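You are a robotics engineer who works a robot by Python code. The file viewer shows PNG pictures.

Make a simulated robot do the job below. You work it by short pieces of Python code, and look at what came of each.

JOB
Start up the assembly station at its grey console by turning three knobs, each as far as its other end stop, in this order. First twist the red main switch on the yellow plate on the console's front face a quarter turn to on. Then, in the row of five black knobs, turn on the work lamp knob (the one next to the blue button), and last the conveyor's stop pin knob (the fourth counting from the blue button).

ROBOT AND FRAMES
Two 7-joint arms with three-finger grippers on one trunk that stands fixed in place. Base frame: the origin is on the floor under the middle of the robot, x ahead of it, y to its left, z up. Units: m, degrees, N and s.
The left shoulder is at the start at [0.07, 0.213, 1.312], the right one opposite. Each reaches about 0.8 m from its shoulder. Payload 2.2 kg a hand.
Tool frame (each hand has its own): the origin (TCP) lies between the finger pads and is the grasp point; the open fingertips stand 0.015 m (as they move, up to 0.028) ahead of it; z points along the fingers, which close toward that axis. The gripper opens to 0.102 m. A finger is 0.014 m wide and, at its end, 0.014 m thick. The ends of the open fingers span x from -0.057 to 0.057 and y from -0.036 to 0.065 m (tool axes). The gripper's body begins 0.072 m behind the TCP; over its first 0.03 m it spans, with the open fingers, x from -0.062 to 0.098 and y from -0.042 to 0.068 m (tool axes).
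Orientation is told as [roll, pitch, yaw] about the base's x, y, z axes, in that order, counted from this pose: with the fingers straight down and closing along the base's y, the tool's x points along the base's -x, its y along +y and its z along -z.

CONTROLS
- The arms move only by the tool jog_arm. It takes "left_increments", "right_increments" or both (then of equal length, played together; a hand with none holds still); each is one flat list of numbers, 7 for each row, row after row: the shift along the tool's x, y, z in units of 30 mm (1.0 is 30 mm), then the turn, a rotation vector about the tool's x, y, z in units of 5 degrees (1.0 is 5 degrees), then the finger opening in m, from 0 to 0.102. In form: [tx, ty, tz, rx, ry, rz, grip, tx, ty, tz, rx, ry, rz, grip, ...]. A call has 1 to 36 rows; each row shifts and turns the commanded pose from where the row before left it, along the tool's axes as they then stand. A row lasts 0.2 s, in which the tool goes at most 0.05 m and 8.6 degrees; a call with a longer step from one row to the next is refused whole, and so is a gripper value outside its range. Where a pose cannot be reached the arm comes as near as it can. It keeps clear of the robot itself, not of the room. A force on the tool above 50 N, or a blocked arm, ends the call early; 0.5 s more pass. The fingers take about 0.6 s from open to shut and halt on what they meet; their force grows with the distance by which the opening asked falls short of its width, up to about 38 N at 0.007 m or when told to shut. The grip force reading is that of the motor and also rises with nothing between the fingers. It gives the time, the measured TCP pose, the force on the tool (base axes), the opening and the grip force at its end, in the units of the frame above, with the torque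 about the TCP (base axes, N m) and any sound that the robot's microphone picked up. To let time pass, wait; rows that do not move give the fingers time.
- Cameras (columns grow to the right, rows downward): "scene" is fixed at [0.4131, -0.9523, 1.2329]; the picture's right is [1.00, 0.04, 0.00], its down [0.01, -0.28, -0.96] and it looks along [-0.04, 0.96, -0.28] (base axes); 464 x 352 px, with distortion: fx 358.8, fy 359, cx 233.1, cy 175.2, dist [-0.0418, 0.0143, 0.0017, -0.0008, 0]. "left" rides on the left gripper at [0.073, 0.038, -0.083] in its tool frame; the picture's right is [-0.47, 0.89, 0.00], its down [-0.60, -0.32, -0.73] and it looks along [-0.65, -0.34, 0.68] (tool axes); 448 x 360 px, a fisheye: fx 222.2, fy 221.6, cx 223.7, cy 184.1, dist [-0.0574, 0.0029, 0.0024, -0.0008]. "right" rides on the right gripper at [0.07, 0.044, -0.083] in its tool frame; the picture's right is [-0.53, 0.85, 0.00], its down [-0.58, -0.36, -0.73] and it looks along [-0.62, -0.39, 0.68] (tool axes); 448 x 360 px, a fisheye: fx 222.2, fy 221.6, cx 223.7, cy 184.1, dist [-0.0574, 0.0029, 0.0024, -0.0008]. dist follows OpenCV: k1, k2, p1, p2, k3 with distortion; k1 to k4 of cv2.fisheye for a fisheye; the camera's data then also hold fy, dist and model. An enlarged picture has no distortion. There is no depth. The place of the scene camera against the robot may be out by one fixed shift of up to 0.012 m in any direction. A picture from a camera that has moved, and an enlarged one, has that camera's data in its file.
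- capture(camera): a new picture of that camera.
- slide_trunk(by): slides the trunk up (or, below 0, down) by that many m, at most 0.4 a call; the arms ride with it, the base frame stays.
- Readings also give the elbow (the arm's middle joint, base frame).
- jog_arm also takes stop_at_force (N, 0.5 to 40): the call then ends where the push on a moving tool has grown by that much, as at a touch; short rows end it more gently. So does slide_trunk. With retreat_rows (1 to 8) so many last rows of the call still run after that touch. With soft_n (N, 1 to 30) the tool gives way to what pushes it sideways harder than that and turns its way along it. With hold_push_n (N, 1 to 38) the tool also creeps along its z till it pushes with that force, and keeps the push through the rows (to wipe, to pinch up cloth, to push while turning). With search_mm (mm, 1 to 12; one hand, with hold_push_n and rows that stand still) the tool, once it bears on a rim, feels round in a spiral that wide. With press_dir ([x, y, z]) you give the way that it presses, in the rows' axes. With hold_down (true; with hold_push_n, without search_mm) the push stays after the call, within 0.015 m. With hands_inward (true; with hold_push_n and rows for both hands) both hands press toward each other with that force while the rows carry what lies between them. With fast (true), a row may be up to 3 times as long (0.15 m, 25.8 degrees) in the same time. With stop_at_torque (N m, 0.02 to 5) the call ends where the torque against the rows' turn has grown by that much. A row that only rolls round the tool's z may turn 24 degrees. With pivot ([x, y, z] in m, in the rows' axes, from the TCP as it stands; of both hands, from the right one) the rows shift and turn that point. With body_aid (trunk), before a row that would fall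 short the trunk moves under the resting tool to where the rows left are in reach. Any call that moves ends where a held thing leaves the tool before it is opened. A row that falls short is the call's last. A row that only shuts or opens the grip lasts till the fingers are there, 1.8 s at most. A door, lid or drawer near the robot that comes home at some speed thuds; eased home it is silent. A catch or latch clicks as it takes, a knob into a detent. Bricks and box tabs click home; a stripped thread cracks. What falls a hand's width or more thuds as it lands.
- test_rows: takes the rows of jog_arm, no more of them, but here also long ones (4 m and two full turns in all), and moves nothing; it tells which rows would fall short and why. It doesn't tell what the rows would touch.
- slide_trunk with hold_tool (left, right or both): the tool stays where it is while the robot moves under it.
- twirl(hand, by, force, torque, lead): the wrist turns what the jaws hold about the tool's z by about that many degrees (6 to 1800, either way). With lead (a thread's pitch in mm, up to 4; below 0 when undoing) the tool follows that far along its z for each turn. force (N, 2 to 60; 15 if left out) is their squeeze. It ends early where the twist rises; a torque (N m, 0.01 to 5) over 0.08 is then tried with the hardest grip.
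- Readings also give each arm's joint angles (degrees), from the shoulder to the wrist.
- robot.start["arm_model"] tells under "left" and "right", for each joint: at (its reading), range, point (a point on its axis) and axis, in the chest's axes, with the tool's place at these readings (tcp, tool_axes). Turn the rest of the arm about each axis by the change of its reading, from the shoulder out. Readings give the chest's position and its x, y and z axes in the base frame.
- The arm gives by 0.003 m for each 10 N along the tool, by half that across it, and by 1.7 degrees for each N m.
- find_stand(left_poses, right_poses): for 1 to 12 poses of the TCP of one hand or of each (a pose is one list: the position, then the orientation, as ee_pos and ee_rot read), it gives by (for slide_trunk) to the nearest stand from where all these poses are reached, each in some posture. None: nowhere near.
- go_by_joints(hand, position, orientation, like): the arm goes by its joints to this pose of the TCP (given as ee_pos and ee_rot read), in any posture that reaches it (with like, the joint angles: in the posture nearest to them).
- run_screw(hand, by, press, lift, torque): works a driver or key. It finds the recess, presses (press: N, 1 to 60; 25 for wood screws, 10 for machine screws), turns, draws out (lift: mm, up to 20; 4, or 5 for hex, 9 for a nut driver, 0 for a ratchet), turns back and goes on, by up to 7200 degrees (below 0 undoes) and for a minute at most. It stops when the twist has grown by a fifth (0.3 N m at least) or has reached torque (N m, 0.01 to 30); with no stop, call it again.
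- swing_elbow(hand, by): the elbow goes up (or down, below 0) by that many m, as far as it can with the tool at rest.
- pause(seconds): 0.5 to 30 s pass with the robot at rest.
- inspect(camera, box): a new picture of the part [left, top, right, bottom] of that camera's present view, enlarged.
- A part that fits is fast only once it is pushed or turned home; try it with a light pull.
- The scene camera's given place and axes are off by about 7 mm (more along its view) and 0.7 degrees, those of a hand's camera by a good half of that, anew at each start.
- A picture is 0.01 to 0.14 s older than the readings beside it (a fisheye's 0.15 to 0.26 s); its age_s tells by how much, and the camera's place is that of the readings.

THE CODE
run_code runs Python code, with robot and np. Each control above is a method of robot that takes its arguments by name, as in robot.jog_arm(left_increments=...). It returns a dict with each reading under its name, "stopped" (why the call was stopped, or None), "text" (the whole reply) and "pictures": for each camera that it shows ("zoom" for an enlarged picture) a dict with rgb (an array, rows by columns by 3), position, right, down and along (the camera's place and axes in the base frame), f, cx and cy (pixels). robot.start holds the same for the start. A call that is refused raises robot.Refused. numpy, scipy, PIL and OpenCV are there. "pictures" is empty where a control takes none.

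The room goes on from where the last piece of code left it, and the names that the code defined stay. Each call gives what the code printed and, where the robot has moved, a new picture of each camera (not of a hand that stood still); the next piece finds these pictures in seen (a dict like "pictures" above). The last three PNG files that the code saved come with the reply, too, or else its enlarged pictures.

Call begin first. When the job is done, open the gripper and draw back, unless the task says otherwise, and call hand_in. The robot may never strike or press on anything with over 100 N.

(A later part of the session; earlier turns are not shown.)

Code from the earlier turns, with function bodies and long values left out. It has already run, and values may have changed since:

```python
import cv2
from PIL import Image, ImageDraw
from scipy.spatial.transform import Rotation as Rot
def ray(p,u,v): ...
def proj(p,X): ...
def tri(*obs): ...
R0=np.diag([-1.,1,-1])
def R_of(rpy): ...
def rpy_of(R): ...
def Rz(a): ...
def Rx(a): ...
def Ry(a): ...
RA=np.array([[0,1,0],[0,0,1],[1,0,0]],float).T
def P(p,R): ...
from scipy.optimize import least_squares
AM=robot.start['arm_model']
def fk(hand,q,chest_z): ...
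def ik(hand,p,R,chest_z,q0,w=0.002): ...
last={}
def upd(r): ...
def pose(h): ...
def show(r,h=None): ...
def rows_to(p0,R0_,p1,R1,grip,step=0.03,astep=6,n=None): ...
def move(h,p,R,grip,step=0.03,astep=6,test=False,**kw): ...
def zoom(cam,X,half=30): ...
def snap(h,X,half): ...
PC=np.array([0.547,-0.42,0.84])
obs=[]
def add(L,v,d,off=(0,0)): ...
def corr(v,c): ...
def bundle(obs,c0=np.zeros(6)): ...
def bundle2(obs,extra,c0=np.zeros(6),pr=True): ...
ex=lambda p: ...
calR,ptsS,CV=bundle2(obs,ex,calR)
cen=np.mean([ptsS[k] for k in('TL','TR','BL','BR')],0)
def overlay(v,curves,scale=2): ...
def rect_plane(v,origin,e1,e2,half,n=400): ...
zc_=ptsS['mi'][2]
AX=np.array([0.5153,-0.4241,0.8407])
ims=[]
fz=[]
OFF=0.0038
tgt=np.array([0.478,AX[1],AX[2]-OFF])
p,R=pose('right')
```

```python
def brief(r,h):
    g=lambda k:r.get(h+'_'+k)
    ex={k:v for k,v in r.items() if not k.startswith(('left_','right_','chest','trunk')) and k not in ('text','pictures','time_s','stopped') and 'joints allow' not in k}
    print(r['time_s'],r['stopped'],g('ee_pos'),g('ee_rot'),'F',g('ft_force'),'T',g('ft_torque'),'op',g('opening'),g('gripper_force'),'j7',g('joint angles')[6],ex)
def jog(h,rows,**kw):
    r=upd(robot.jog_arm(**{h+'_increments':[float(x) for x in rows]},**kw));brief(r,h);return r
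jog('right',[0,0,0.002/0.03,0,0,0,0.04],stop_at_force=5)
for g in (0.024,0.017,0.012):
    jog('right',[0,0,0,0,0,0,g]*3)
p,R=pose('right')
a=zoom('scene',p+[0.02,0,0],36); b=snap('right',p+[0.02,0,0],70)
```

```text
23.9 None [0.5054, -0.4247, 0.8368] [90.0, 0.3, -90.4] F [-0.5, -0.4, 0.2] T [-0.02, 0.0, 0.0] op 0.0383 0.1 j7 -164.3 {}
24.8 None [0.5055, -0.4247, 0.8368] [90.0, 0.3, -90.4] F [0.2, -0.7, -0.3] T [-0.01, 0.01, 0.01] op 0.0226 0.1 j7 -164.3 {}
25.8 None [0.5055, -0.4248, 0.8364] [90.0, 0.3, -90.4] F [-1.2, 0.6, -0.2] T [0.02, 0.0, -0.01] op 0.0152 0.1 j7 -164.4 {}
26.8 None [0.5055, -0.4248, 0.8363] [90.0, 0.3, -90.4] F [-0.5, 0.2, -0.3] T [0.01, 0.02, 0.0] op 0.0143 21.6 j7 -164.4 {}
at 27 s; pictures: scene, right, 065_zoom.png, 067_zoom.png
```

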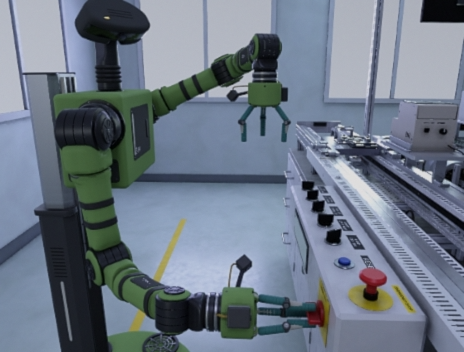

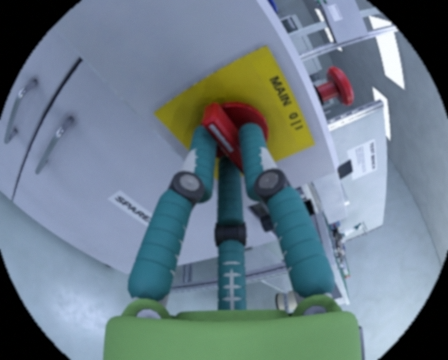

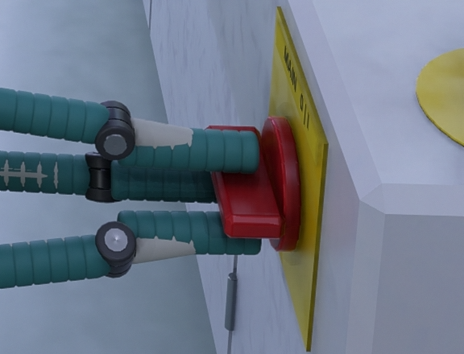

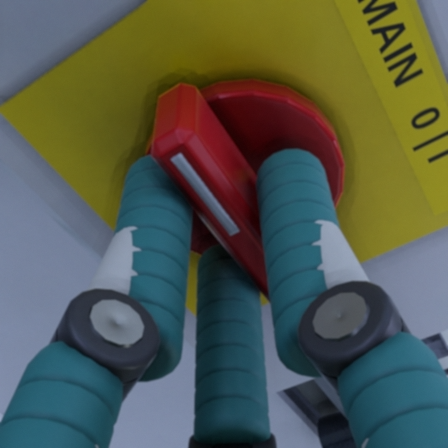

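```python
G=0.006
jog('right',[0,0,0,0,0,0,G]*3)
for i in range(3):
    r=jog('right',[0,0,0,0,0,0.5,G]*4+[0,0,0,0,0,0,G]*2,pivot=[0,OFF,0],stop_at_torque=0.6)
    if r['stopped'] or np.linalg.norm(r['right_ft_force'])>15: break
p,R=pose('right')
a=zoom('scene',p+[0.02,0,0],36); b=snap('right',p+[0.02,0,0],70)
```

```text
27.6 None [0.5055, -0.4248, 0.8363] [90.0, 0.3, -90.4] F [0.5, 0.0, 0.1] T [0.0, -0.01, -0.03] op 0.0138 37.8 j7 -164.5 {}
28.9 None [0.5055, -0.4242, 0.8365] [89.9, 10.0, -90.3] F [-2.8, -1.9, -0.3] T [0.04, 0.02, 0.03] op 0.0138 37.9 j7 -154.8 {}
30.2 None [0.5042, -0.4234, 0.8364] [90.0, 20.1, -90.3] F [0.5, -2.2, -1.1] T [-0.02, 0.02, 0.0] op 0.0138 38.4 j7 -145.0 {}
31.5 None [0.5051, -0.4225, 0.8377] [90.0, 30.0, -90.3] F [1.1, -2.0, -0.1] T [0.04, -0.06, 0.03] op 0.0138 38.1 j7 -135.3 {}
at 32 s; pictures: scene, right, 074_zoom.png, 076_zoom.png
```

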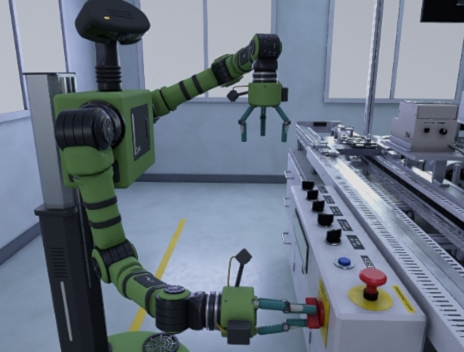

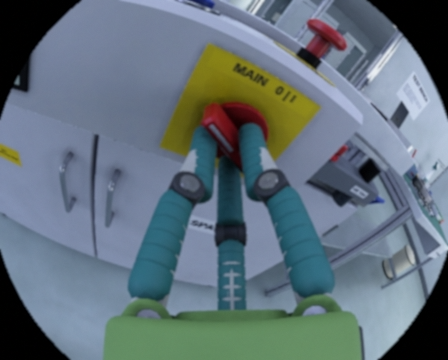

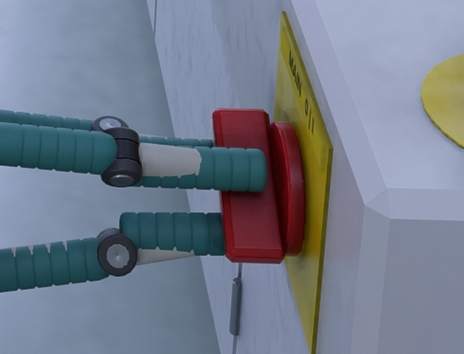

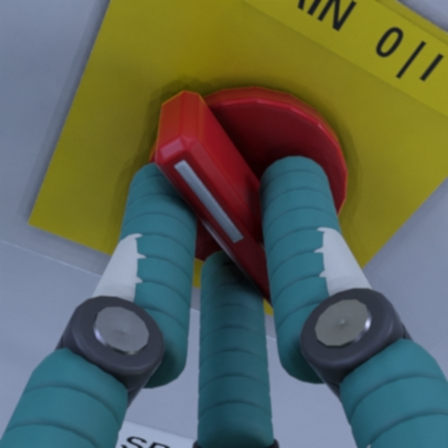

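```python
def roll_of(h,Rref):
    return np.degrees(Rot.from_matrix(Rref.T@pose(h)[1]).as_rotvec()[2])
def ttool(h):
    p,R=pose(h);F=R.T@np.array(last[h+'_ft_force']);T=R.T@np.array(last[h+'_ft_torque']);return F,T
for n in (8,8,6):
    r=jog('right',[0,0,0,0,0,0.5,G]*n+[0,0,0,0,0,0,G]*2,pivot=[0,OFF,0],stop_at_torque=0.3)
    print('   roll',roll_of('right',RA),ttool('right'))
    if r['stopped'] or np.linalg.norm(r['right_ft_force'])>15: break
else:
    for i in range(6):
        r=jog('right',[0,0,0,0,0,0.2,G]*2+[0,0,0,0,0,0,G]*3,pivot=[0,OFF,0],stop_at_torque=0.3)
        F,T=ttool('right');print('   roll',roll_of('right',RA),F,T)
        if r['stopped'] or T[2]-OFF*(-F[0])<-0.18 or np.linalg.norm(F)>15: break
p,R=pose('right')
a=zoom('scene',p+[0.02,0,0],36); b=snap('right',p+[0.02,0,0],70)
```

```text
33.8 None [0.5036, -0.4213, 0.8392] [89.9, 49.9, -90.4] F [1.1, -2.9, 3.1] T [-0.02, -0.02, 0.0] op 0.0138 37.7 j7 -115.9 {}
   roll 49.90008343482706 (array([0.5083, 4.2111, 1.1129]), array([-0.013 ,  0.0154, -0.0199]))
35.8 None [0.5053, -0.4209, 0.8411] [89.7, 69.9, -90.6] F [0.3, -3.3, 1.7] T [-0.03, 0.05, 0.05] op 0.0138 38.2 j7 -96.7 {}
   roll 69.90033081219123 (array([0.4635, 3.6818, 0.3153]), array([ 0.064 , -0.0296, -0.0304]))
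37.5 None [0.5043, -0.4207, 0.8404] [89.2, 84.8, -91.2] F [2.7, -5.6, 4.1] T [-0.02, 0.29, 0.07] op 0.0138 38.2 j7 -82.0 {}
   roll 84.80036921611 (array([3.5808, 5.9298, 2.7342]), array([ 0.096 , -0.2823, -0.0221]))
38.6 None [0.5043, -0.4208, 0.8405] [88.2, 87.3, -92.1] F [-0.4, -2.8, 2.0] T [0.03, 0.02, 0.02] op 0.0138 38.0 j7 -79.6 {}
   roll 87.30131730858795 [ 1.8653  2.8931 -0.3882] [ 0.021  -0.0192  0.0299]
39.7 None [0.5043, -0.4208, 0.8407] [84.6, 88.9, -95.8] F [-0.2, -4.0, 1.6] T [0.03, 0.0, 0.07] op 0.0138 38.2 j7 -78.2 {'heard': 'click'}
   roll 88.90482183785943 [ 1.5229  4.0311 -0.1749] [0.07   0.0011 0.0299]
41.6 None [0.5043, -0.4208, 0.8407] [-57.4, 89.8, 122.1] F [-0.5, -3.1, 2.1] T [-0.3, 0.01, 0.06] op 0.0138 38.2 j7 -77.1 {}
   roll 90.16830808781593 [ 2.1082  3.0981 -0.4769] [ 0.0594 -0.0076 -0.3002]
at 42 s; pictures: scene, right, 085_zoom.png, 087_zoom.png
```

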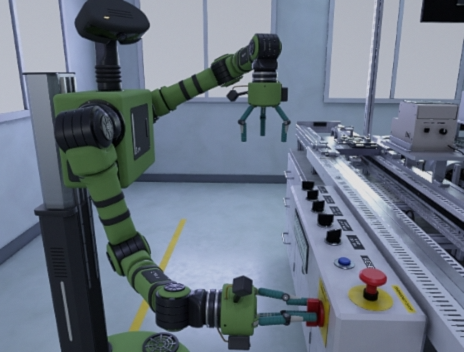

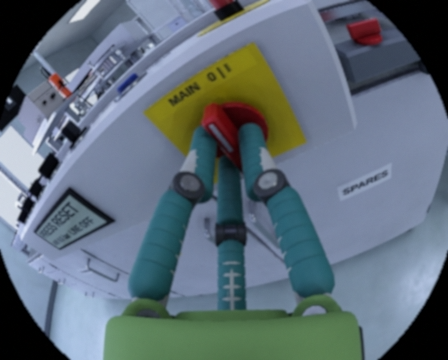

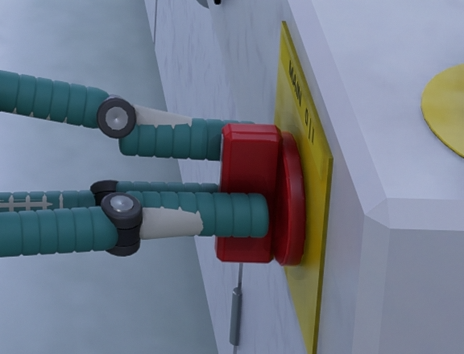

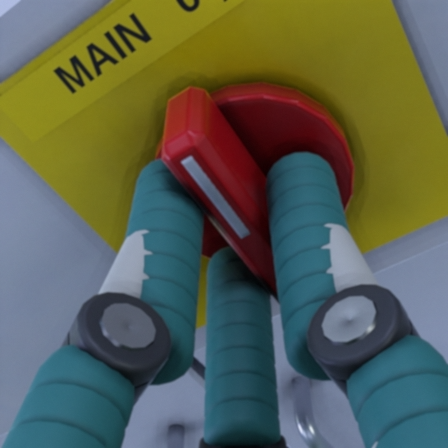

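```python
jog('right',[0,0,0,0,0,0,0.02]*2+[0,0,0,0,0,0,0.04]*2)
jog('right',[0,0,-0.5,0,0,0,0.04]*6)
b=snap('right',PC,60)
d=snap('right',[0.543,-0.16,0.84],60)
```

```text
42.8 None [0.5048, -0.4191, 0.8394] [-79.2, 88.9, 100.8] F [0.6, 0.2, -0.3] T [-0.01, -0.01, 0.0] op 0.0386 0.2 j7 -76.4 {}
44.5 None [0.4146, -0.4188, 0.841] [-77.2, 88.9, 102.7] F [-0.2, -0.2, 0.2] T [0.03, -0.02, 0.02] op 0.0386 0.0 j7 -75.6 {}
at 44 s; pictures: scene, right, 092_zoom.png, 094_zoom.png
```

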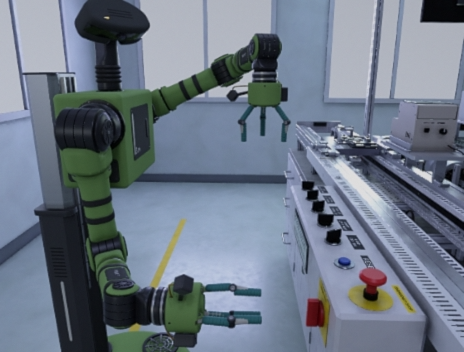

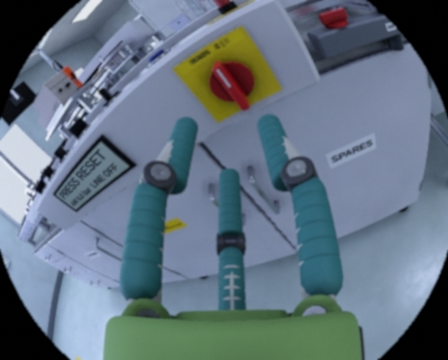

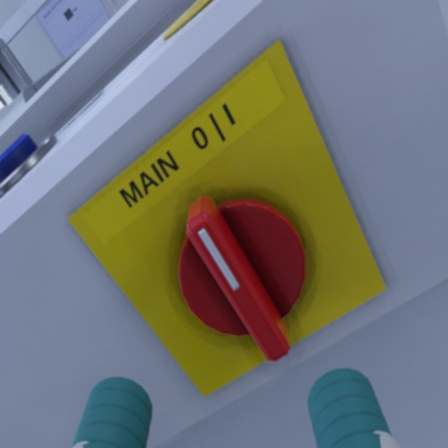

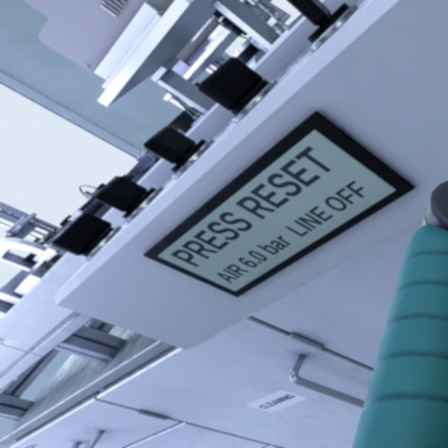

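```python
rng=np.random.default_rng(0)
def multi(h,p,R,cz,n=14):
    rg=np.array(AM[h]['range']);out=[]
    for i in range(n):
        q,e=ik(h,np.array(p),R,cz,rng.uniform(rg[:,0],rg[:,1])*0.8,w=0.004)
        if e<2e-3 and not any(np.abs(q-o).max()<15 for o in out): out.append(q)
    return out
print(last['chest position'],last['right_joint angles'])
for cz in (1.114,1.2):
    for p in ([0.585,-0.275,0.935],[0.585,-0.02,0.935]):
        for q in multi('right',p,R0,cz): print(cz,p,q.round(0),fk('right',q,cz)[2][3])
for p in ([0.585,-0.02,0.935],):
    for q in multi('left',p,R0,1.114): print('L',p,q.round(0),fk('left',q,1.114)[2][3])
```

```text
[-0.0004, -0.0002, 1.1134] [-2.2, -12.8, 61.5, 114.2, -100.5, 63.7, -75.6]
1.114 [0.585, -0.275, 0.935] [ 108.  -21.  118.   65. -115.  -79.  -37.] [ 0.3504 -0.1287  1.1917]
1.114 [0.585, -0.275, 0.935] [  81.  -22.   64.   65.  -72. -106.  -39.] [ 0.3582 -0.1265  1.0791]
1.114 [0.585, -0.275, 0.935] [  99.   38.  -99.   65.  -82.   89. -153.] [ 0.3237 -0.3753  1.1482]
1.114 [0.585, -0.275, 0.935] [  85.   37.  -73.   65.   80. -101.   27.] [ 0.3273 -0.3726  1.0996]
1.114 [0.585, -0.275, 0.935] [ 96.  38. -94.  65.  95. -91.  27.] [ 0.3243 -0.3762  1.139 ]
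1.114 [0.585, -0.02, 0.935] [ 96.   3. -94.  49.  97. -91.  46.] [ 0.3715 -0.2008  1.1413]
1.114 [0.585, -0.02, 0.935] [ 89.   3. -79.  49.  82. -98.  46.] [ 0.3727 -0.1992  1.1149]
1.114 [0.585, -0.02, 0.935] [  98.    3.  -99.   49.  -79.   89. -134.] [ 0.3706 -0.1999  1.1493]
1.2 [0.585, -0.275, 0.935] [ 84.  38. -89.  64.  87. -85.  27.] [ 0.3248 -0.375   1.1734]
1.2 [0.585, -0.275, 0.935] [  69.  -20.   59.   65.  -61. -101.  -36.] [ 0.3473 -0.1331  1.1078]
1.2 [0.585, -0.275, 0.935] [ 70.  35. -62.  65.  68. -97.  24.] [ 0.3211 -0.3647  1.1236]
1.2 [0.585, -0.275, 0.935] [ 99. -20. 120.  65.  69.  70. 142.] [ 0.36   -0.1319  1.2333]
1.2 [0.585, -0.275, 0.935] [ 76. -23.  74.  65. 106.  94. 141.] [ 0.3517 -0.1208  1.1377]
1.2 [0.585, -0.275, 0.935] [  91.   37. -103.   65.  -84.   79. -153.] [ 0.3276 -0.3728  1.1984]
1.2 [0.585, -0.02, 0.935] [ 87.   3. -97.  48.  93. -83.  46.] [ 0.3721 -0.1985  1.1821]
1.2 [0.585, -0.02, 0.935] [  87.    3.  -97.   49.  -87.   83. -134.] [ 0.3721 -0.1985  1.1823]
1.2 [0.585, -0.02, 0.935] [ 76.   1. -70.  48.  67. -95.  44.] [ 0.3657 -0.1934  1.1368]
L [0.585, -0.02, 0.935] [ 94.  -6. -91.  39.  94. -92.  44.] [0.3663 0.1542 1.1358]
L [0.585, -0.02, 0.935] [ 89.  -6. -75.  39.  78. -98.  44.] [0.3666 0.1518 1.1148]
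at 44 s; pictures: none, as the robot has not moved
```

```python
r=upd(robot.slide_trunk(by=0.22));show(r)
t=move('left',[0.40,0.30,1.28],R_of([0,0,40]),0.1,test=True)
if 'every row' in t['text']: move('left',[0.40,0.30,1.28],R_of([0,0,40]),0.1)
cz=last['chest position'][2]
q0=np.array(last['right_joint angles'])
for yaw in (0,60,90,120,-60):
    q1,e=ik('right',np.array([0.47,-0.33,1.13]),R_of([0,0,yaw]),cz,np.array([80,50,-90,90,-84,85,np.clip(-150-yaw,-170,170) if yaw<=0 else 170-yaw+40]));print(yaw,q1.round(0),e)
q1,e=ik('right',np.array([0.47,-0.33,1.13]),R_of([0,0,-60]),cz,np.array([80,50,-90,90,-84,85,-90]))
for s_ in np.linspace(0,1,9):
    p,R,pts=fk('right',q0+(q1-q0)*s_,cz);print(round(s_,2),p,R[:,2],pts[3])
```

```text
t 47.8 stopped: None
  left ee_pos=[0.4541, -0.0232, 1.2963] ee_rot=[0.0, 0.0, 0.1] ft_force=[-0.2, 0.2, -0.2] ft_torque=[0.01, -0.01, 0.02] opening=0.1 gripper_force=0.0 joint angles=[114.4, 8.7, -89.5, 79.1, -66.9, 98.4, -107.8] elbow=[0.3458, 0.2308, 1.456]
  right ee_pos=[0.4147, -0.4194, 1.06] ee_rot=[-78.1, 89.1, 101.8] ft_force=[-0.1, -0.9, 0.5] ft_torque=[-0.01, 0.01, -0.03] opening=0.0386 gripper_force=0.1 joint angles=[-1.6, -13.0, 62.1, 113.7, -100.6, 64.2, -76.1] elbow=[0.0748, -0.1698, 1.0325]
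every row is in reach
t 50.6 stopped: None
  left ee_pos=[0.4008, 0.3013, 1.282] ee_rot=[-0.1, 0.0, 39.9] ft_force=[-0.2, -0.2, 0.0] ft_torque=[0.02, 0.02, 0.0] opening=0.1 gripper_force=0.0 joint angles=[118.3, 65.9, -92.7, 110.5, -70.5, 107.1, -92.8] elbow=[0.2032, 0.4748, 1.3992]
   left joints allow a turn about the tool's z of [80.0, -270.0]
0 [  97.   64.  -97.  100.  -87.   89. -144.] 2.7233854636680218e-06
60 [ 98.  64. -99. 100. -87.  88. 156.] 4.092465003654965e-06
90 [ 98.  64. -98. 100. -87.  88. 126.] 2.1229797498913073e-06
120 [ 97.  64. -98. 100. -87.  88.  96.] 1.6627112123194328e-06
-60 [ 97.  64. -98. 100. -87.  88. -84.] 1.5897024622204526e-06
0.0 [ 0.4144 -0.4189  1.0607] [ 1.     -0.0012 -0.0033] [ 0.0752 -0.1702  1.0329]
0.12 [ 0.5213 -0.3137  1.1884] [0.8934 0.3985 0.2077] [ 0.1475 -0.2145  1.0399]
0.25 [ 0.5507 -0.195   1.2851] [0.6562 0.7269 0.2024] [ 0.2119 -0.2565  1.0686]
0.38 [ 0.5369 -0.0955  1.3212] [ 0.4205  0.9072 -0.0083] [ 0.2618 -0.2963  1.1134]
0.5 [ 0.5166 -0.0423  1.3002] [ 0.2698  0.905  -0.329 ] [ 0.2933 -0.3345  1.1677]
0.62 [ 0.509  -0.0491  1.2482] [ 0.2087  0.7387 -0.6409] [ 0.3047 -0.3716  1.2248]
0.75 [ 0.5106 -0.1131  1.1945] [ 0.1822  0.4733 -0.8619] [ 0.2961 -0.4075  1.2781]
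0.88 [ 0.5034 -0.2159  1.1555] [ 0.1236  0.1984 -0.9723] [ 0.2693 -0.4412  1.3214]
1.0 [ 0.47 -0.33  1.13] [ 0.  0. -1.] [ 0.2284 -0.4711  1.3494]
at 51 s; pictures: scene, right, left
```

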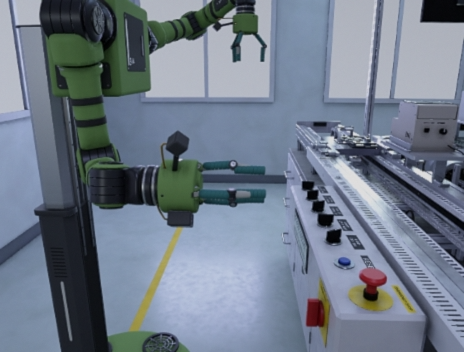

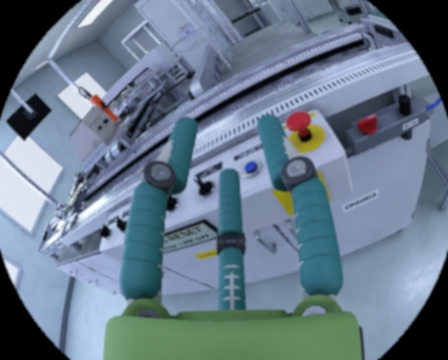

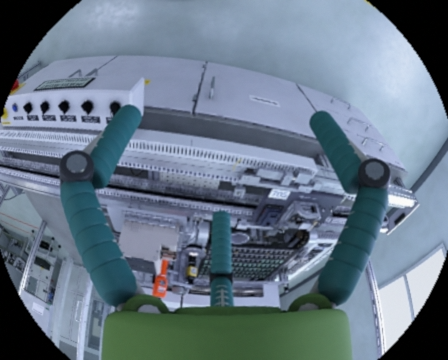

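```python
r=upd(robot.go_by_joints(hand='right',position=[0.47,-0.33,1.13],orientation=[0,0,-45],like=[97,64,-98,100,-87,88,-99]));show(r,'right')
K1=np.array([0.585,-0.277,0.91])
kv=[snap('right',K1,40)]
```

```text
t 55.8 stopped: None
  right ee_pos=[0.4703, -0.3309, 1.1281] ee_rot=[0.0, 0.1, -45.2] ft_force=[-0.4, 0.2, 0.2] ft_torque=[0.01, 0.04, -0.03] opening=0.0386 gripper_force=0.1 joint angles=[92.4, 63.8, -92.0, 100.0, -88.8, 90.0, -98.7] elbow=[0.2284, -0.4719, 1.3418]
at 56 s; pictures: scene, right, 102_zoom.png
```

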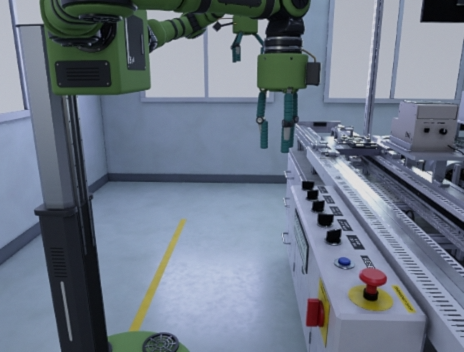

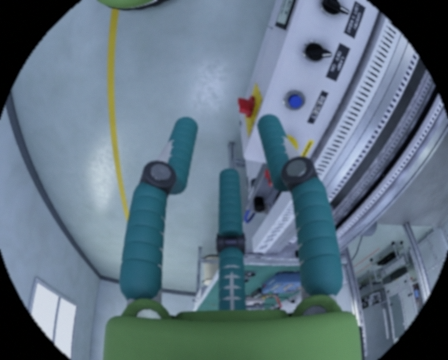

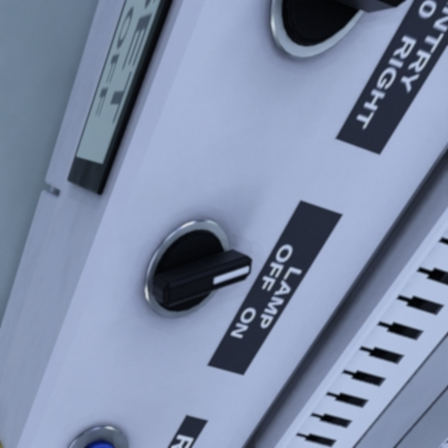

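```python
r=upd(robot.slide_trunk(by=-0.10));show(r,'right')
for yaw,z in ((-135,1.0),(-75,0.99),(-15,0.99)):
    t=move('right',[0.585,-0.277,z],R_of([0,0,yaw]),0.04,test=True)
    if 'every row' not in t['text']: break
    move('right',[0.585,-0.277,z],R_of([0,0,yaw]),0.04)
    kv.append(snap('right',K1+[0.012,0,-0.01],56))
Image.fromarray(np.vstack([np.hstack([v['rgb'] for v in kv[:2]]),np.hstack([v['rgb'] for v in kv[2:]])])).save('m.png')
```

```text
t 57.7 stopped: None
  right ee_pos=[0.4694, -0.3301, 1.0302] ee_rot=[0.0, 0.1, -45.2] ft_force=[-0.7, 0.0, -0.5] ft_torque=[0.02, 0.0, 0.02] opening=0.0386 gripper_force=0.1 joint angles=[92.2, 63.9, -92.0, 100.0, -88.9, 89.8, -98.8] elbow=[0.2276, -0.4714, 1.2437]
every row is in reach
t 61.2 stopped: None
  right ee_pos=[0.5847, -0.2769, 1.0008] ee_rot=[0.1, 0.1, -134.8] ft_force=[0.1, 0.0, -0.6] ft_torque=[-0.01, -0.01, -0.03] opening=0.0386 gripper_force=0.0 joint angles=[89.9, 38.4, -94.0, 65.5, -88.5, 86.2, -18.1] elbow=[0.3225, -0.3772, 1.232]
   right joints allow a turn about the tool's z of [190.0, -150.0]
every row is in reach
t 63.7 stopped: None
  right ee_pos=[0.5875, -0.2764, 0.9899] ee_rot=[0.1, 0.0, -75.0] ft_force=[0.1, 0.3, 0.0] ft_torque=[0.01, -0.02, 0.04] opening=0.0386 gripper_force=0.0 joint angles=[88.1, 38.0, -93.1, 64.8, -89.6, 85.4, -78.2] elbow=[0.3258, -0.374, 1.2235]
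   right joints allow a turn about the tool's z of [250.0, -90.0]
every row is in reach
t 66.4 stopped: None
  right ee_pos=[0.5834, -0.2778, 0.9895] ee_rot=[0.0, 0.1, -14.9] ft_force=[-1.2, -1.0, -0.3] ft_torque=[0.0, 0.0, -0.02] opening=0.0386 gripper_force=0.1 joint angles=[88.8, 38.6, -94.3, 65.8, -88.7, 85.2, -137.9] elbow=[0.3255, -0.3805, 1.2264]
   right joints allow a turn about the tool's z of [310.0, -30.0]
at 66 s; pictures: scene, right, left, m.png
```

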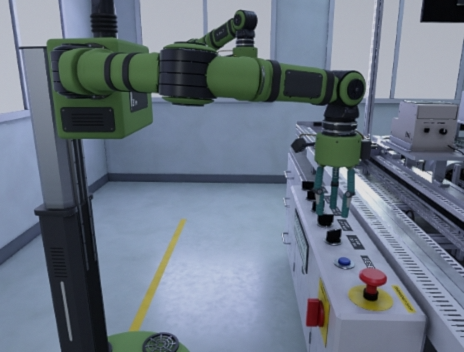

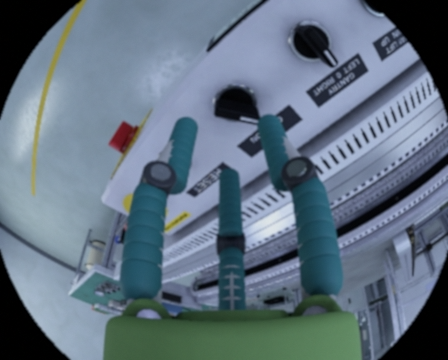

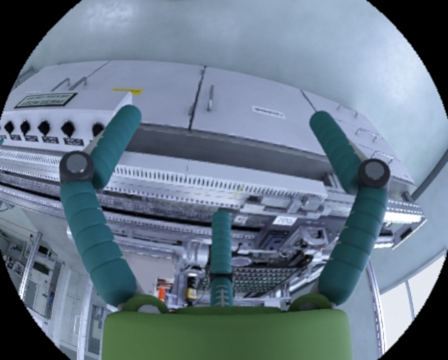

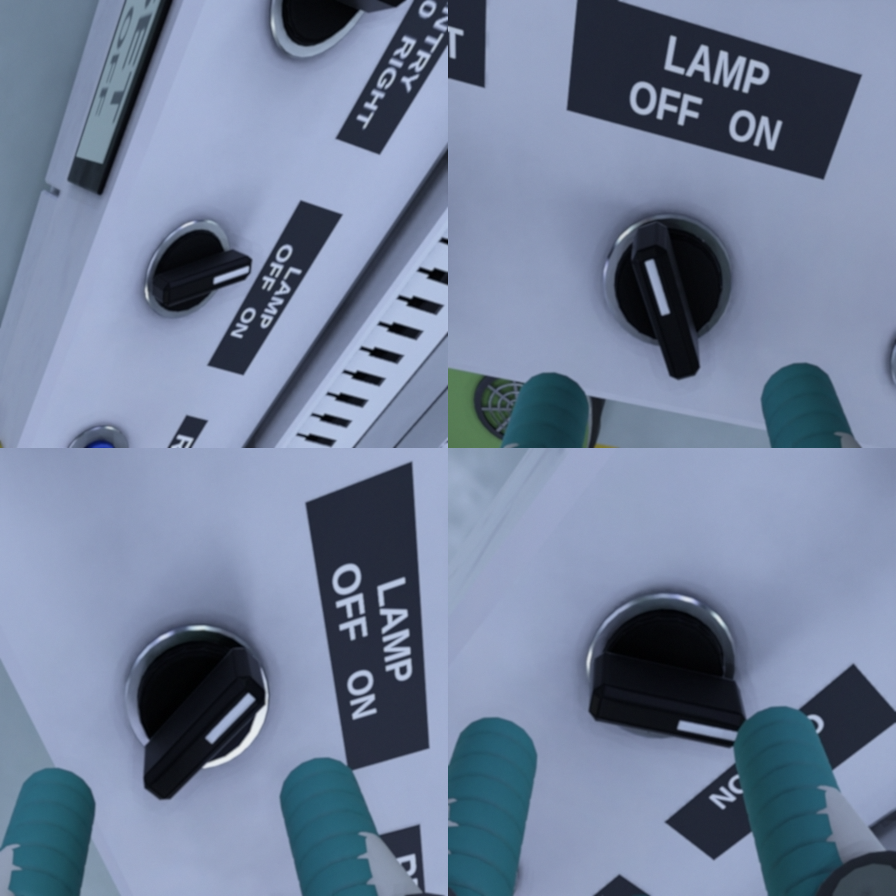

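```python
ob1=[]
add(ob1,kv[0],dict(aTL=(342,214),aTR=(243,374),aBL=(301,201),aBR=(207,365),amo=(249,269),ami=(214,281)))
add(ob1,kv[1],dict(aBL=(567,109),aBR=(824,179),aTR=(862,75),amo=(650,261),ami=(664,315)),(448,0))
add(ob1,kv[2],dict(aBL=(305,503),aTL=(412,462),aTR=(429,747),amo=(251,697),ami=(210,740)),(0,448))
add(ob1,kv[3],dict(aBL=(853,664),aBR=(665,822),aTR=(714,859),ami=(679,726)),(448,448))
calR,pts1,CV=bundle2(obs+ob1,ex,calR)
CK=CV[-4:]
zt=pts1['ami'][2];zp=np.mean([pts1[k][2] for k in('aTL','aTR','aBL','aBR')])
dm=pts1['amo']-pts1['ami'];print('angle',np.degrees(np.arctan2(dm[1],dm[0])),zt,zp)
c0=pts1['ami']-dm/np.linalg.norm(dm)*0.002;print(c0)
Image.fromarray(np.vstack([np.hstack([rect_plane(CK[i],np.array([c0[0],c0[1],zz]),[0,-1,0],[-1,0,0],0.03) for i in (1,2,3)]) for zz in (zt,zp+0.002)])).save('m.png')
```

```text
cal [ 0.0005 -0.0029 -0.0008] [ 0.3078 -0.0066 -0.1901] rms px 0.5634432829381166
per view [[-0.1  0.5 -0.4 -0.9 -0.7  1.3]
 [-1.5  0.3 -0.4 -1.2 -2.7  0.4]
 [-0.4 -0.1  0.2  1.  -0.4 -3.8]
 [ 0.3  0.1  0.   0.2  1.  -1.2]
 [ 0.1 -0.5 -0.1  1.2 -0.3  2. ]
 [ 1.7  0.5  0.6 -0.9  4.3 -0.2]
 [-0.   0.1 -0.  -0.5 -0.6  0.1]
 [-0.3 -0.2 -0.2  0.3 -1.6  0.1]
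 [ 0.5 -0.2  0.3  0.8  1.5 -1.3]
 [-0.2 -0.6 -0.3  0.6 -1.   2.7]
 [-0.1  0.1  0.3 -0.3  0.6 -0.5]]
BL [ 0.5424 -0.3841  0.8057]
BR [ 0.5423 -0.4645  0.8055]
TL [ 0.5425 -0.384   0.8856]
TR [ 0.5425 -0.4644  0.8855]
aBL [ 0.6236 -0.2405  0.8982]
aBR [ 0.6244 -0.3075  0.8985]
aTL [ 0.646  -0.2405  0.8962]
aTR [ 0.6467 -0.3074  0.8976]
ami [ 0.5921 -0.2726  0.9256]
amo [ 0.6038 -0.266   0.925 ]
mi [ 0.5157 -0.4199  0.8401]
mo [ 0.5156 -0.3998  0.8407]
angle 29.43524338571146 0.9255693770402245 0.8976192669961139
[ 0.5903 -0.2736  0.9257]
at 66 s; pictures: m.png
```

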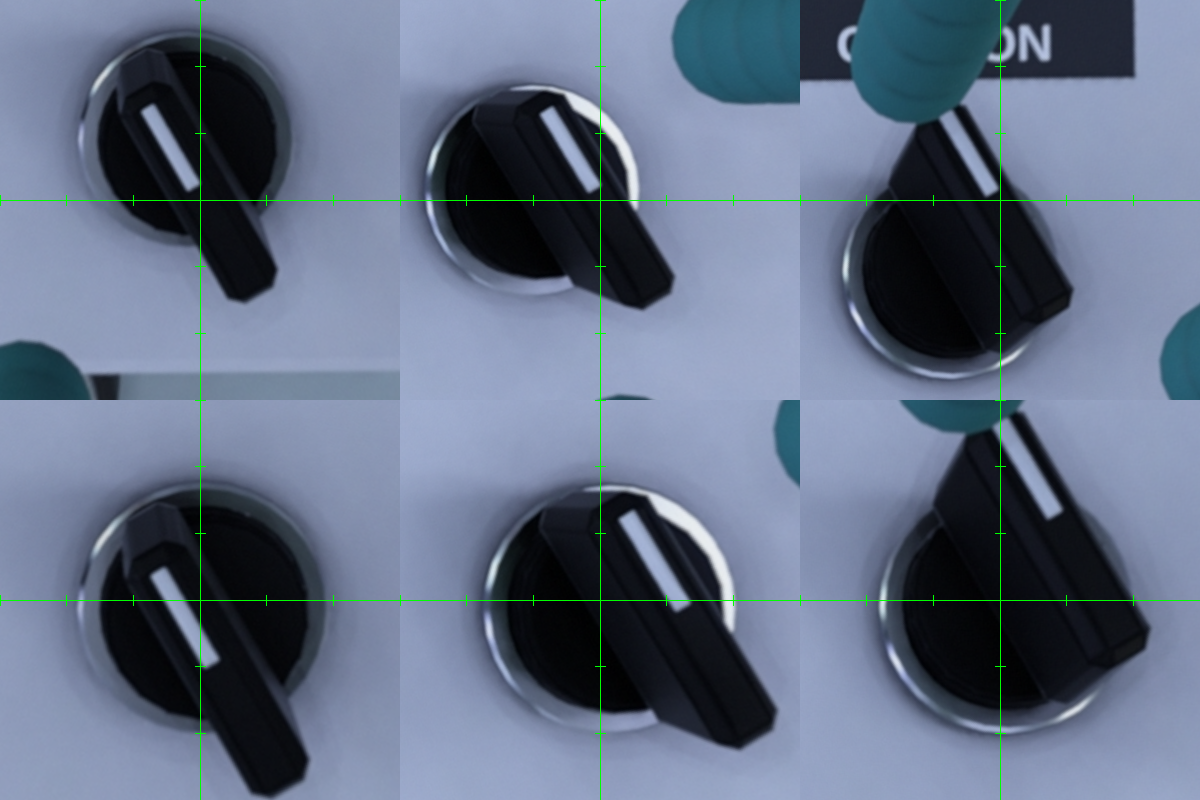

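```python
K1=np.array([0.5893,-0.2743,0.9256])
OFFK=0.0036
def knob_target(K,bar_ang,z):
    yaw=bar_ang-60
    n=np.array([np.cos(np.radians(bar_ang-90)),np.sin(np.radians(bar_ang-90)),0])
    R=R_of([0,0,yaw]);p=np.array([K[0],K[1],z])-OFFK*n
    return p,R,[float(x) for x in R.T@(OFFK*n)]
p,RK,piv=knob_target(K1,30,0.965);print(p,piv)
move('right',p,RK,0.036,step=0.01,astep=4)
p[2]=0.9375
move('right',p,RK,0.036,step=0.005,stop_at_force=5)
print(p)
a=zoom('scene',K1,30); b=snap('right',K1-[0,0,0.008],60)
```

```text
[ 0.5875 -0.2712  0.965 ] [-0.0031176914536239792, -0.0017999999999999995, 0.0]
t 67.7 stopped: None
  right ee_pos=[0.5889, -0.271, 0.9642] ee_rot=[-0.2, 0.0, -30.3] ft_force=[0.4, -0.5, -0.1] ft_torque=[0.01, 0.01, 0.0] opening=0.0343 gripper_force=0.0 joint angles=[86.2, 36.3, -94.8, 63.0, -89.7, 82.6, -122.9] elbow=[0.3282, -0.366, 1.2157]
   right joints allow a turn about the tool's z of [290.0, -40.0]
t 69.4 stopped: None
  right ee_pos=[0.5868, -0.2709, 0.9367] ee_rot=[-0.3, 0.0, -30.2] ft_force=[0.0, 0.5, 0.0] ft_torque=[-0.02, 0.06, 0.05] opening=0.0343 gripper_force=0.0 joint angles=[83.4, 35.7, -95.2, 61.8, -90.6, 79.7, -123.4] elbow=[0.3299, -0.3665, 1.2025]
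   right joints allow a turn about the tool's z of [290.0, -40.0]
[ 0.5875 -0.2712  0.9375]
at 69 s; pictures: scene, right, 121_zoom.png, 123_zoom.png
```

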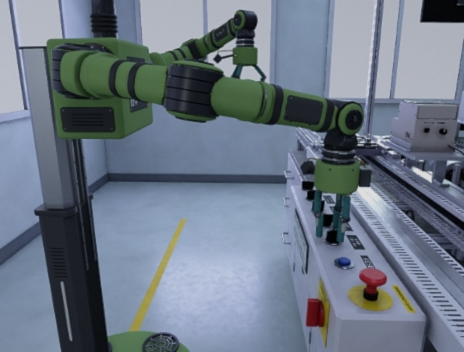

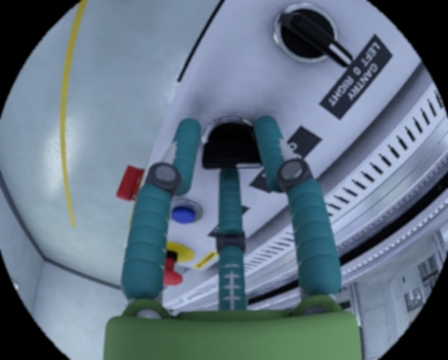

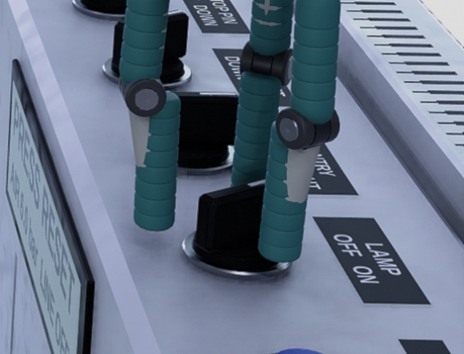

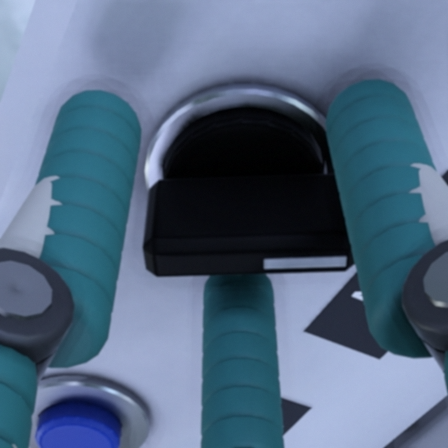

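```python
def shift(h,d,g,n=1,**kw):
    R=pose(h)[1];v=R.T@np.array(d)/0.03/n
    return jog(h,[*v,0,0,0,g]*n+[0,0,0,0,0,0,g]*2,**kw)
shift('right',[0.0018*0.866,0.0018*0.5,0],0.036)
for g in (0.022,0.016,0.011):
    jog('right',[0,0,0,0,0,0,g]*3)
a=zoom('scene',K1,30); b=snap('right',K1-[0,0,0.008],60)
```

```text
70.1 None [0.5877, -0.2687, 0.9374] [-0.3, 0.0, -30.2] F [-0.4, -0.2, -0.1] T [-0.02, 0.01, 0.03] op 0.0343 0.1 j7 -123.5 {}
71.1 None [0.5875, -0.2708, 0.9375] [-0.3, -0.2, -30.0] F [-0.9, 0.5, -0.3] T [0.0, 0.01, 0.0] op 0.0204 0.1 j7 -123.6 {}
72.1 None [0.589, -0.2717, 0.9391] [-0.3, -0.3, -30.0] F [1.1, -1.4, -0.2] T [-0.04, -0.03, 0.01] op 0.0149 0.9 j7 -123.6 {}
73.1 None [0.589, -0.2717, 0.939] [-0.3, -0.3, -30.1] F [0.1, -2.2, -0.2] T [-0.02, -0.03, -0.02] op 0.0143 25.3 j7 -123.5 {}
at 73 s; pictures: scene, right, 130_zoom.png, 132_zoom.png
```

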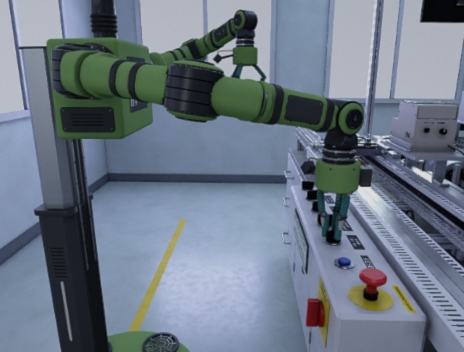

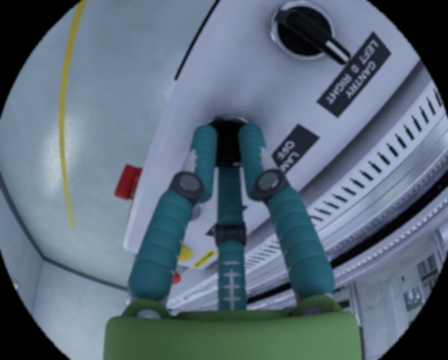

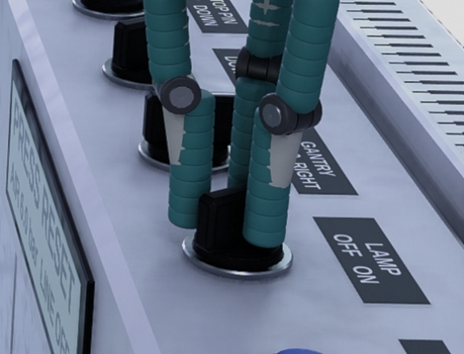

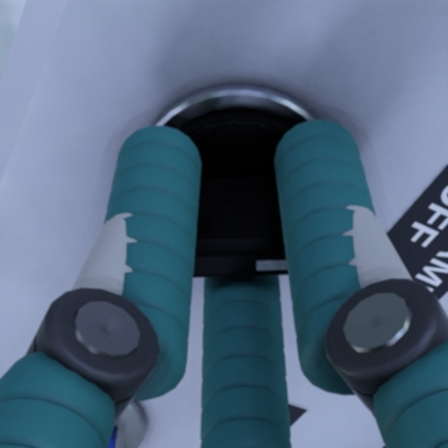

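```python
def turn_knob(h,Rref,piv,G,coarse=(4,8,8),fine=14,lim=0.13):
    pv=np.array(piv)
    def chk(r):
        F,T=ttool(h);tz=(T-np.cross(pv,F))[2]
        print('   roll %.1f tz %.3f'%(roll_of(h,Rref),tz),F)
        return r['stopped'] or tz<-lim or np.linalg.norm(F)>15
    for n in coarse:
        r=jog(h,[0,0,0,0,0,0.5,G]*n+[0,0,0,0,0,0,G]*3,pivot=piv,stop_at_torque=0.25)
        if chk(r): return
    for i in range(fine):
        r=jog(h,[0,0,0,0,0,0.15,G]*2+[0,0,0,0,0,0,G]*3,pivot=piv,stop_at_torque=0.25)
        if chk(r): return
G=0.009
jog('right',[0,0,0,0,0,0,G]*2)
turn_knob('right',RK,piv,G)
a=zoom('scene',K1,30); b=snap('right',K1-[0,0,0.008],60)
```

```text
73.7 None [0.589, -0.2717, 0.939] [-0.3, -0.3, -30.1] F [0.4, -2.2, 0.4] T [-0.01, 0.01, -0.01] op 0.0143 25.3 j7 -123.5 {}
75.2 None [0.5899, -0.271, 0.9385] [-0.2, -0.2, -39.6] F [0.8, -3.3, 0.0] T [0.02, 0.04, 0.05] op 0.0143 25.3 j7 -114.1 {}
   roll 9.6 tz -0.052 [-2.7199 -2.0327  0.0166]
77.5 None [0.5901, -0.2699, 0.9373] [-0.1, -0.4, -59.7] F [3.0, -6.0, -0.5] T [-0.17, 0.03, 0.06] op 0.0143 25.4 j7 -94.2 {}
   roll 29.7 tz -0.050 [-6.6903 -0.436   0.5475]
79.8 None [0.5913, -0.2711, 0.9374] [0.0, -0.3, -79.7] F [1.3, -4.0, -0.3] T [-0.01, 0.01, -0.04] op 0.0143 25.7 j7 -74.7 {'heard': 'click'}
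   roll 49.7 tz 0.049 [-4.1664  0.5638  0.3218]
80.9 None [0.5914, -0.2711, 0.9374] [-0.1, -0.3, -81.3] F [0.2, -3.8, -0.1] T [-0.23, 0.01, 0.02] op 0.0143 25.6 j7 -73.2 {}
   roll 51.3 tz -0.014 [-3.786  -0.3769  0.1205]
82.0 None [0.5915, -0.2712, 0.9374] [-0.1, -0.4, -83.1] F [3.3, -4.6, 0.0] T [-0.02, 0.05, 0.02] op 0.0143 25.6 j7 -71.3 {}
   roll 53.1 tz -0.003 [-4.963   2.7235  0.0299]
83.1 None [0.5916, -0.2712, 0.9374] [-0.1, -0.3, -84.1] F [0.5, -3.8, 0.6] T [0.01, 0.01, 0.0] op 0.0143 25.1 j7 -70.4 {}
   roll 54.1 tz 0.007 [-3.8344  0.1057 -0.5801]
84.2 None [0.5917, -0.2713, 0.9374] [-0.2, -0.3, -86.0] F [1.8, -6.2, 1.4] T [0.02, 0.09, 0.01] op 0.0143 25.6 j7 -68.5 {}
   roll 56.0 tz 0.005 [-6.3177  1.3583 -1.3717]
85.3 None [0.5917, -0.2713, 0.9374] [0.0, -0.2, -87.3] F [2.4, -4.7, 0.6] T [-0.23, 0.03, -0.04] op 0.0143 25.3 j7 -67.3 {}
   roll 57.3 tz 0.055 [-4.8099  2.1759 -0.5832]
86.4 None [0.5918, -0.2714, 0.9374] [0.0, -0.3, -88.9] F [-0.3, -3.9, 0.3] T [-0.01, 0.0, -0.01] op 0.0143 26.0 j7 -65.7 {}
   roll 58.9 tz 0.016 [-3.895  -0.3748 -0.2796]
87.5 None [0.5922, -0.2722, 0.9393] [0.1, -0.4, -90.0] F [1.4, -5.6, -0.4] T [0.03, 0.08, 0.08] op 0.0143 25.3 j7 -64.5 {}
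   roll 60.0 tz -0.066 [-5.5971  1.3992  0.4415]
88.5 stopped in row 3 (right hand): the torque grew by the amount asked; the commanded pose is now the measured one [0.5922, -0.2723, 0.9393] [-0.1, -0.3, -90.2] F [-0.7, -2.9, 0.5] T [0.0, -0.03, 0.04] op 0.0143 24.9 j7 -64.5 {'stopped in row 3 (right hand)': 'the torque grew by the amount asked; the commanded pose is now the measured one'}
   roll 60.2 tz -0.037 [-2.905  -0.6907 -0.4836]
at 88 s; pictures: scene, right, 147_zoom.png, 149_zoom.png
```

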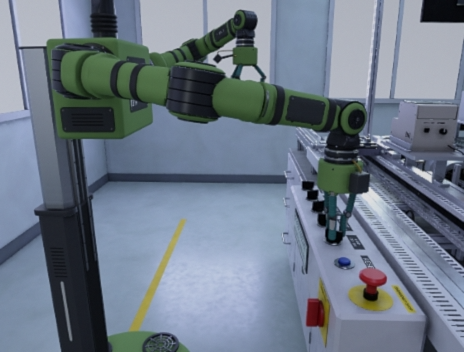

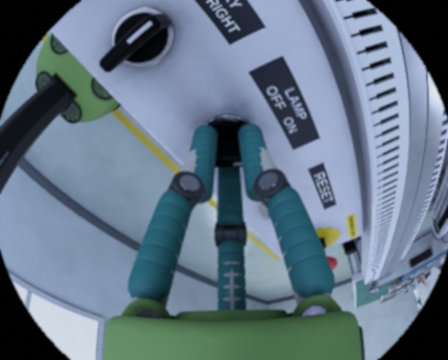

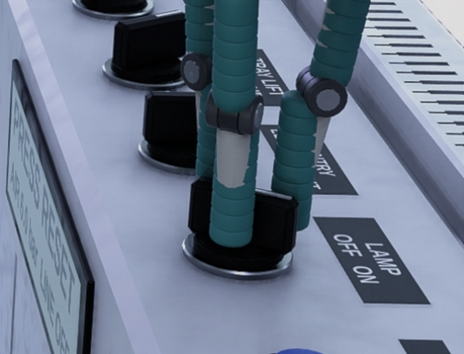

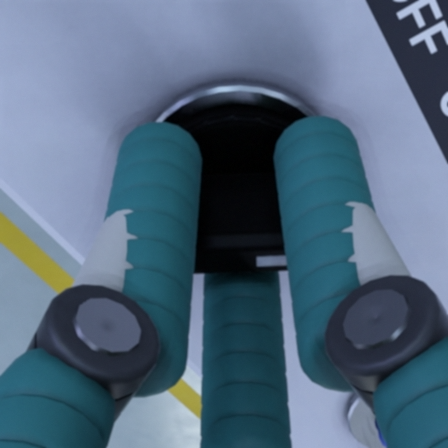

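```python
r=jog('right',[0,0,0,0,0,0.1,G]*3+[0,0,0,0,0,0,G]*3,pivot=piv,stop_at_torque=0.3)
F,T=ttool('right');print(roll_of('right',RK),F,T)
if r['stopped'] or T[2]<-0.13:
    jog('right',[0,0,0,0,0,0,0.02]*2+[0,0,0,0,0,0,0.036]*2)
    jog('right',[0,0,-0.3,0,0,0,0.036]*6)
    b=snap('right',K1+[0.012,0,-0.02],56)
    Image.fromarray(np.hstack([b['rgb'],rect_plane(corr(b,calR),K1,[0,-1,0],[-1,0,0],0.04,448)])).save('m.png')
```

```text
89.6 stopped in row 4 (right hand): the torque grew by the amount asked; the commanded pose is now the measured one [0.5922, -0.2723, 0.9393] [-0.1, -0.3, -90.3] F [-0.7, -0.3, 0.3] T [-0.02, -0.01, 0.1] op 0.0143 25.0 j7 -64.5 {'stopped in row 4 (right hand)': 'the torque grew by the amount asked; the commanded pose is now the measured one'}
60.30010284558465 [-0.3052 -0.6989 -0.2972] [-0.0106 -0.0201 -0.0999]
90.7 None [0.5923, -0.2719, 0.9395] [-0.1, -0.3, -90.2] F [0.3, -0.7, 0.4] T [0.01, 0.01, -0.03] op 0.0341 0.0 j7 -64.5 {}
92.3 None [0.5935, -0.2714, 0.99] [0.0, -0.3, -90.2] F [0.0, -0.7, 0.7] T [0.0, 0.02, -0.01] op 0.0341 0.0 j7 -63.6 {}
at 92 s; pictures: scene, right, m.png
```

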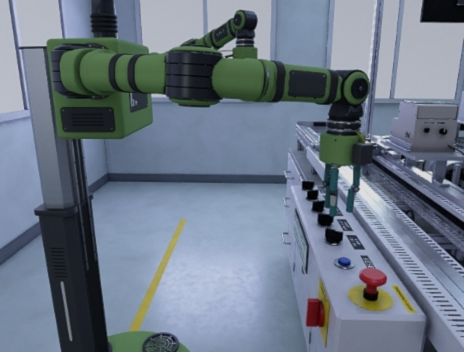

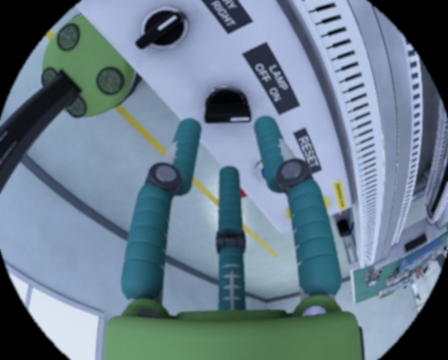

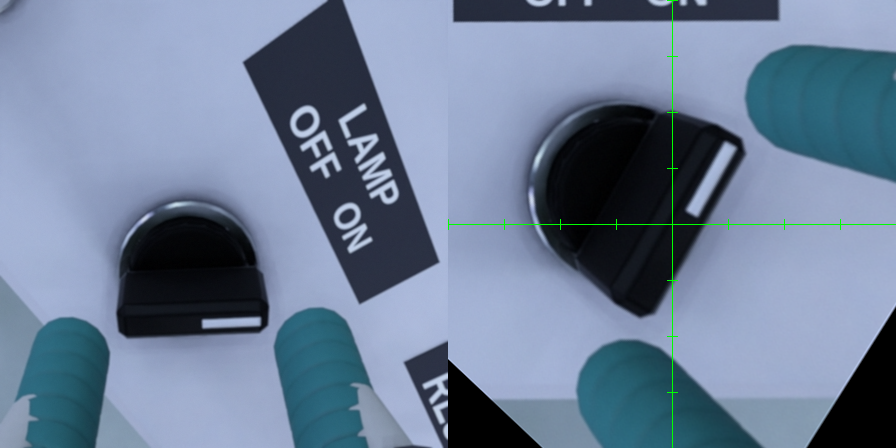

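```python
K4=np.array([0.5895,-0.019,0.9256])
move('right',[0.589,-0.27,1.01],R_of([0,0,-90]),0.036)
k4=[]
for yaw,z in ((-140,1.0),(-85,0.995),(-30,0.995)):
    t=move('right',[0.588,-0.018,z],R_of([0,0,yaw]),0.036,step=0.025,test=True)
    if 'every row' not in t['text']: break
    move('right',[0.588,-0.018,z],R_of([0,0,yaw]),0.036,step=0.025)
    k4.append(snap('right',K4+[0.018,0,-0.025],64))
Image.fromarray(np.hstack([v['rgb'] for v in k4])).save('m.png')
```

```text
t 93.1 stopped: None
  right ee_pos=[0.5875, -0.27, 1.0121] ee_rot=[0.0, -0.2, -90.2] ft_force=[0.8, -0.2, -1.4] ft_torque=[-0.03, 0.0, -0.02] opening=0.0341 gripper_force=0.0 joint angles=[90.1, 37.3, -92.1, 65.0, -89.3, 88.3, -62.0] elbow=[0.3267, -0.3731, 1.2327]
   right joints allow a turn about the tool's z of [230.0, -110.0]
every row is in reach
t 95.9 stopped: None
  right ee_pos=[0.5872, -0.0168, 1.0012] ee_rot=[-0.2, -0.2, -140.0] ft_force=[-0.8, -0.8, 0.0] ft_torque=[0.06, -0.01, 0.01] opening=0.0341 gripper_force=0.1 joint angles=[88.3, 1.7, -91.5, 46.9, -89.9, 87.9, 5.2] elbow=[0.3689, -0.1931, 1.2249]
   right joints allow a turn about the tool's z of [160.0, -170.0]
every row is in reach
t 98.4 stopped: None
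  right ee_pos=[0.5903, -0.0175, 0.993] ee_rot=[0.3, 0.3, -84.8] ft_force=[0.1, 0.0, -0.5] ft_torque=[0.0, -0.04, 0.0] opening=0.0341 gripper_force=0.0 joint angles=[87.8, 2.4, -91.8, 47.7, -90.4, 86.8, -49.8] elbow=[0.3726, -0.2001, 1.2221]
   right joints allow a turn about the tool's z of [220.0, -120.0]
every row is in reach
t 101.1 stopped: None
  right ee_pos=[0.5865, -0.02, 0.997] ee_rot=[-0.1, 0.2, -30.2] ft_force=[1.0, 0.6, 0.3] ft_torque=[-0.01, 0.03, 0.03] opening=0.0341 gripper_force=0.1 joint angles=[88.1, 2.6, -91.7, 48.1, -90.0, 87.5, -104.2] elbow=[0.3724, -0.1984, 1.2242]
   right joints allow a turn about the tool's z of [270.0, -60.0]
at 101 s; pictures: scene, right, m.png
```

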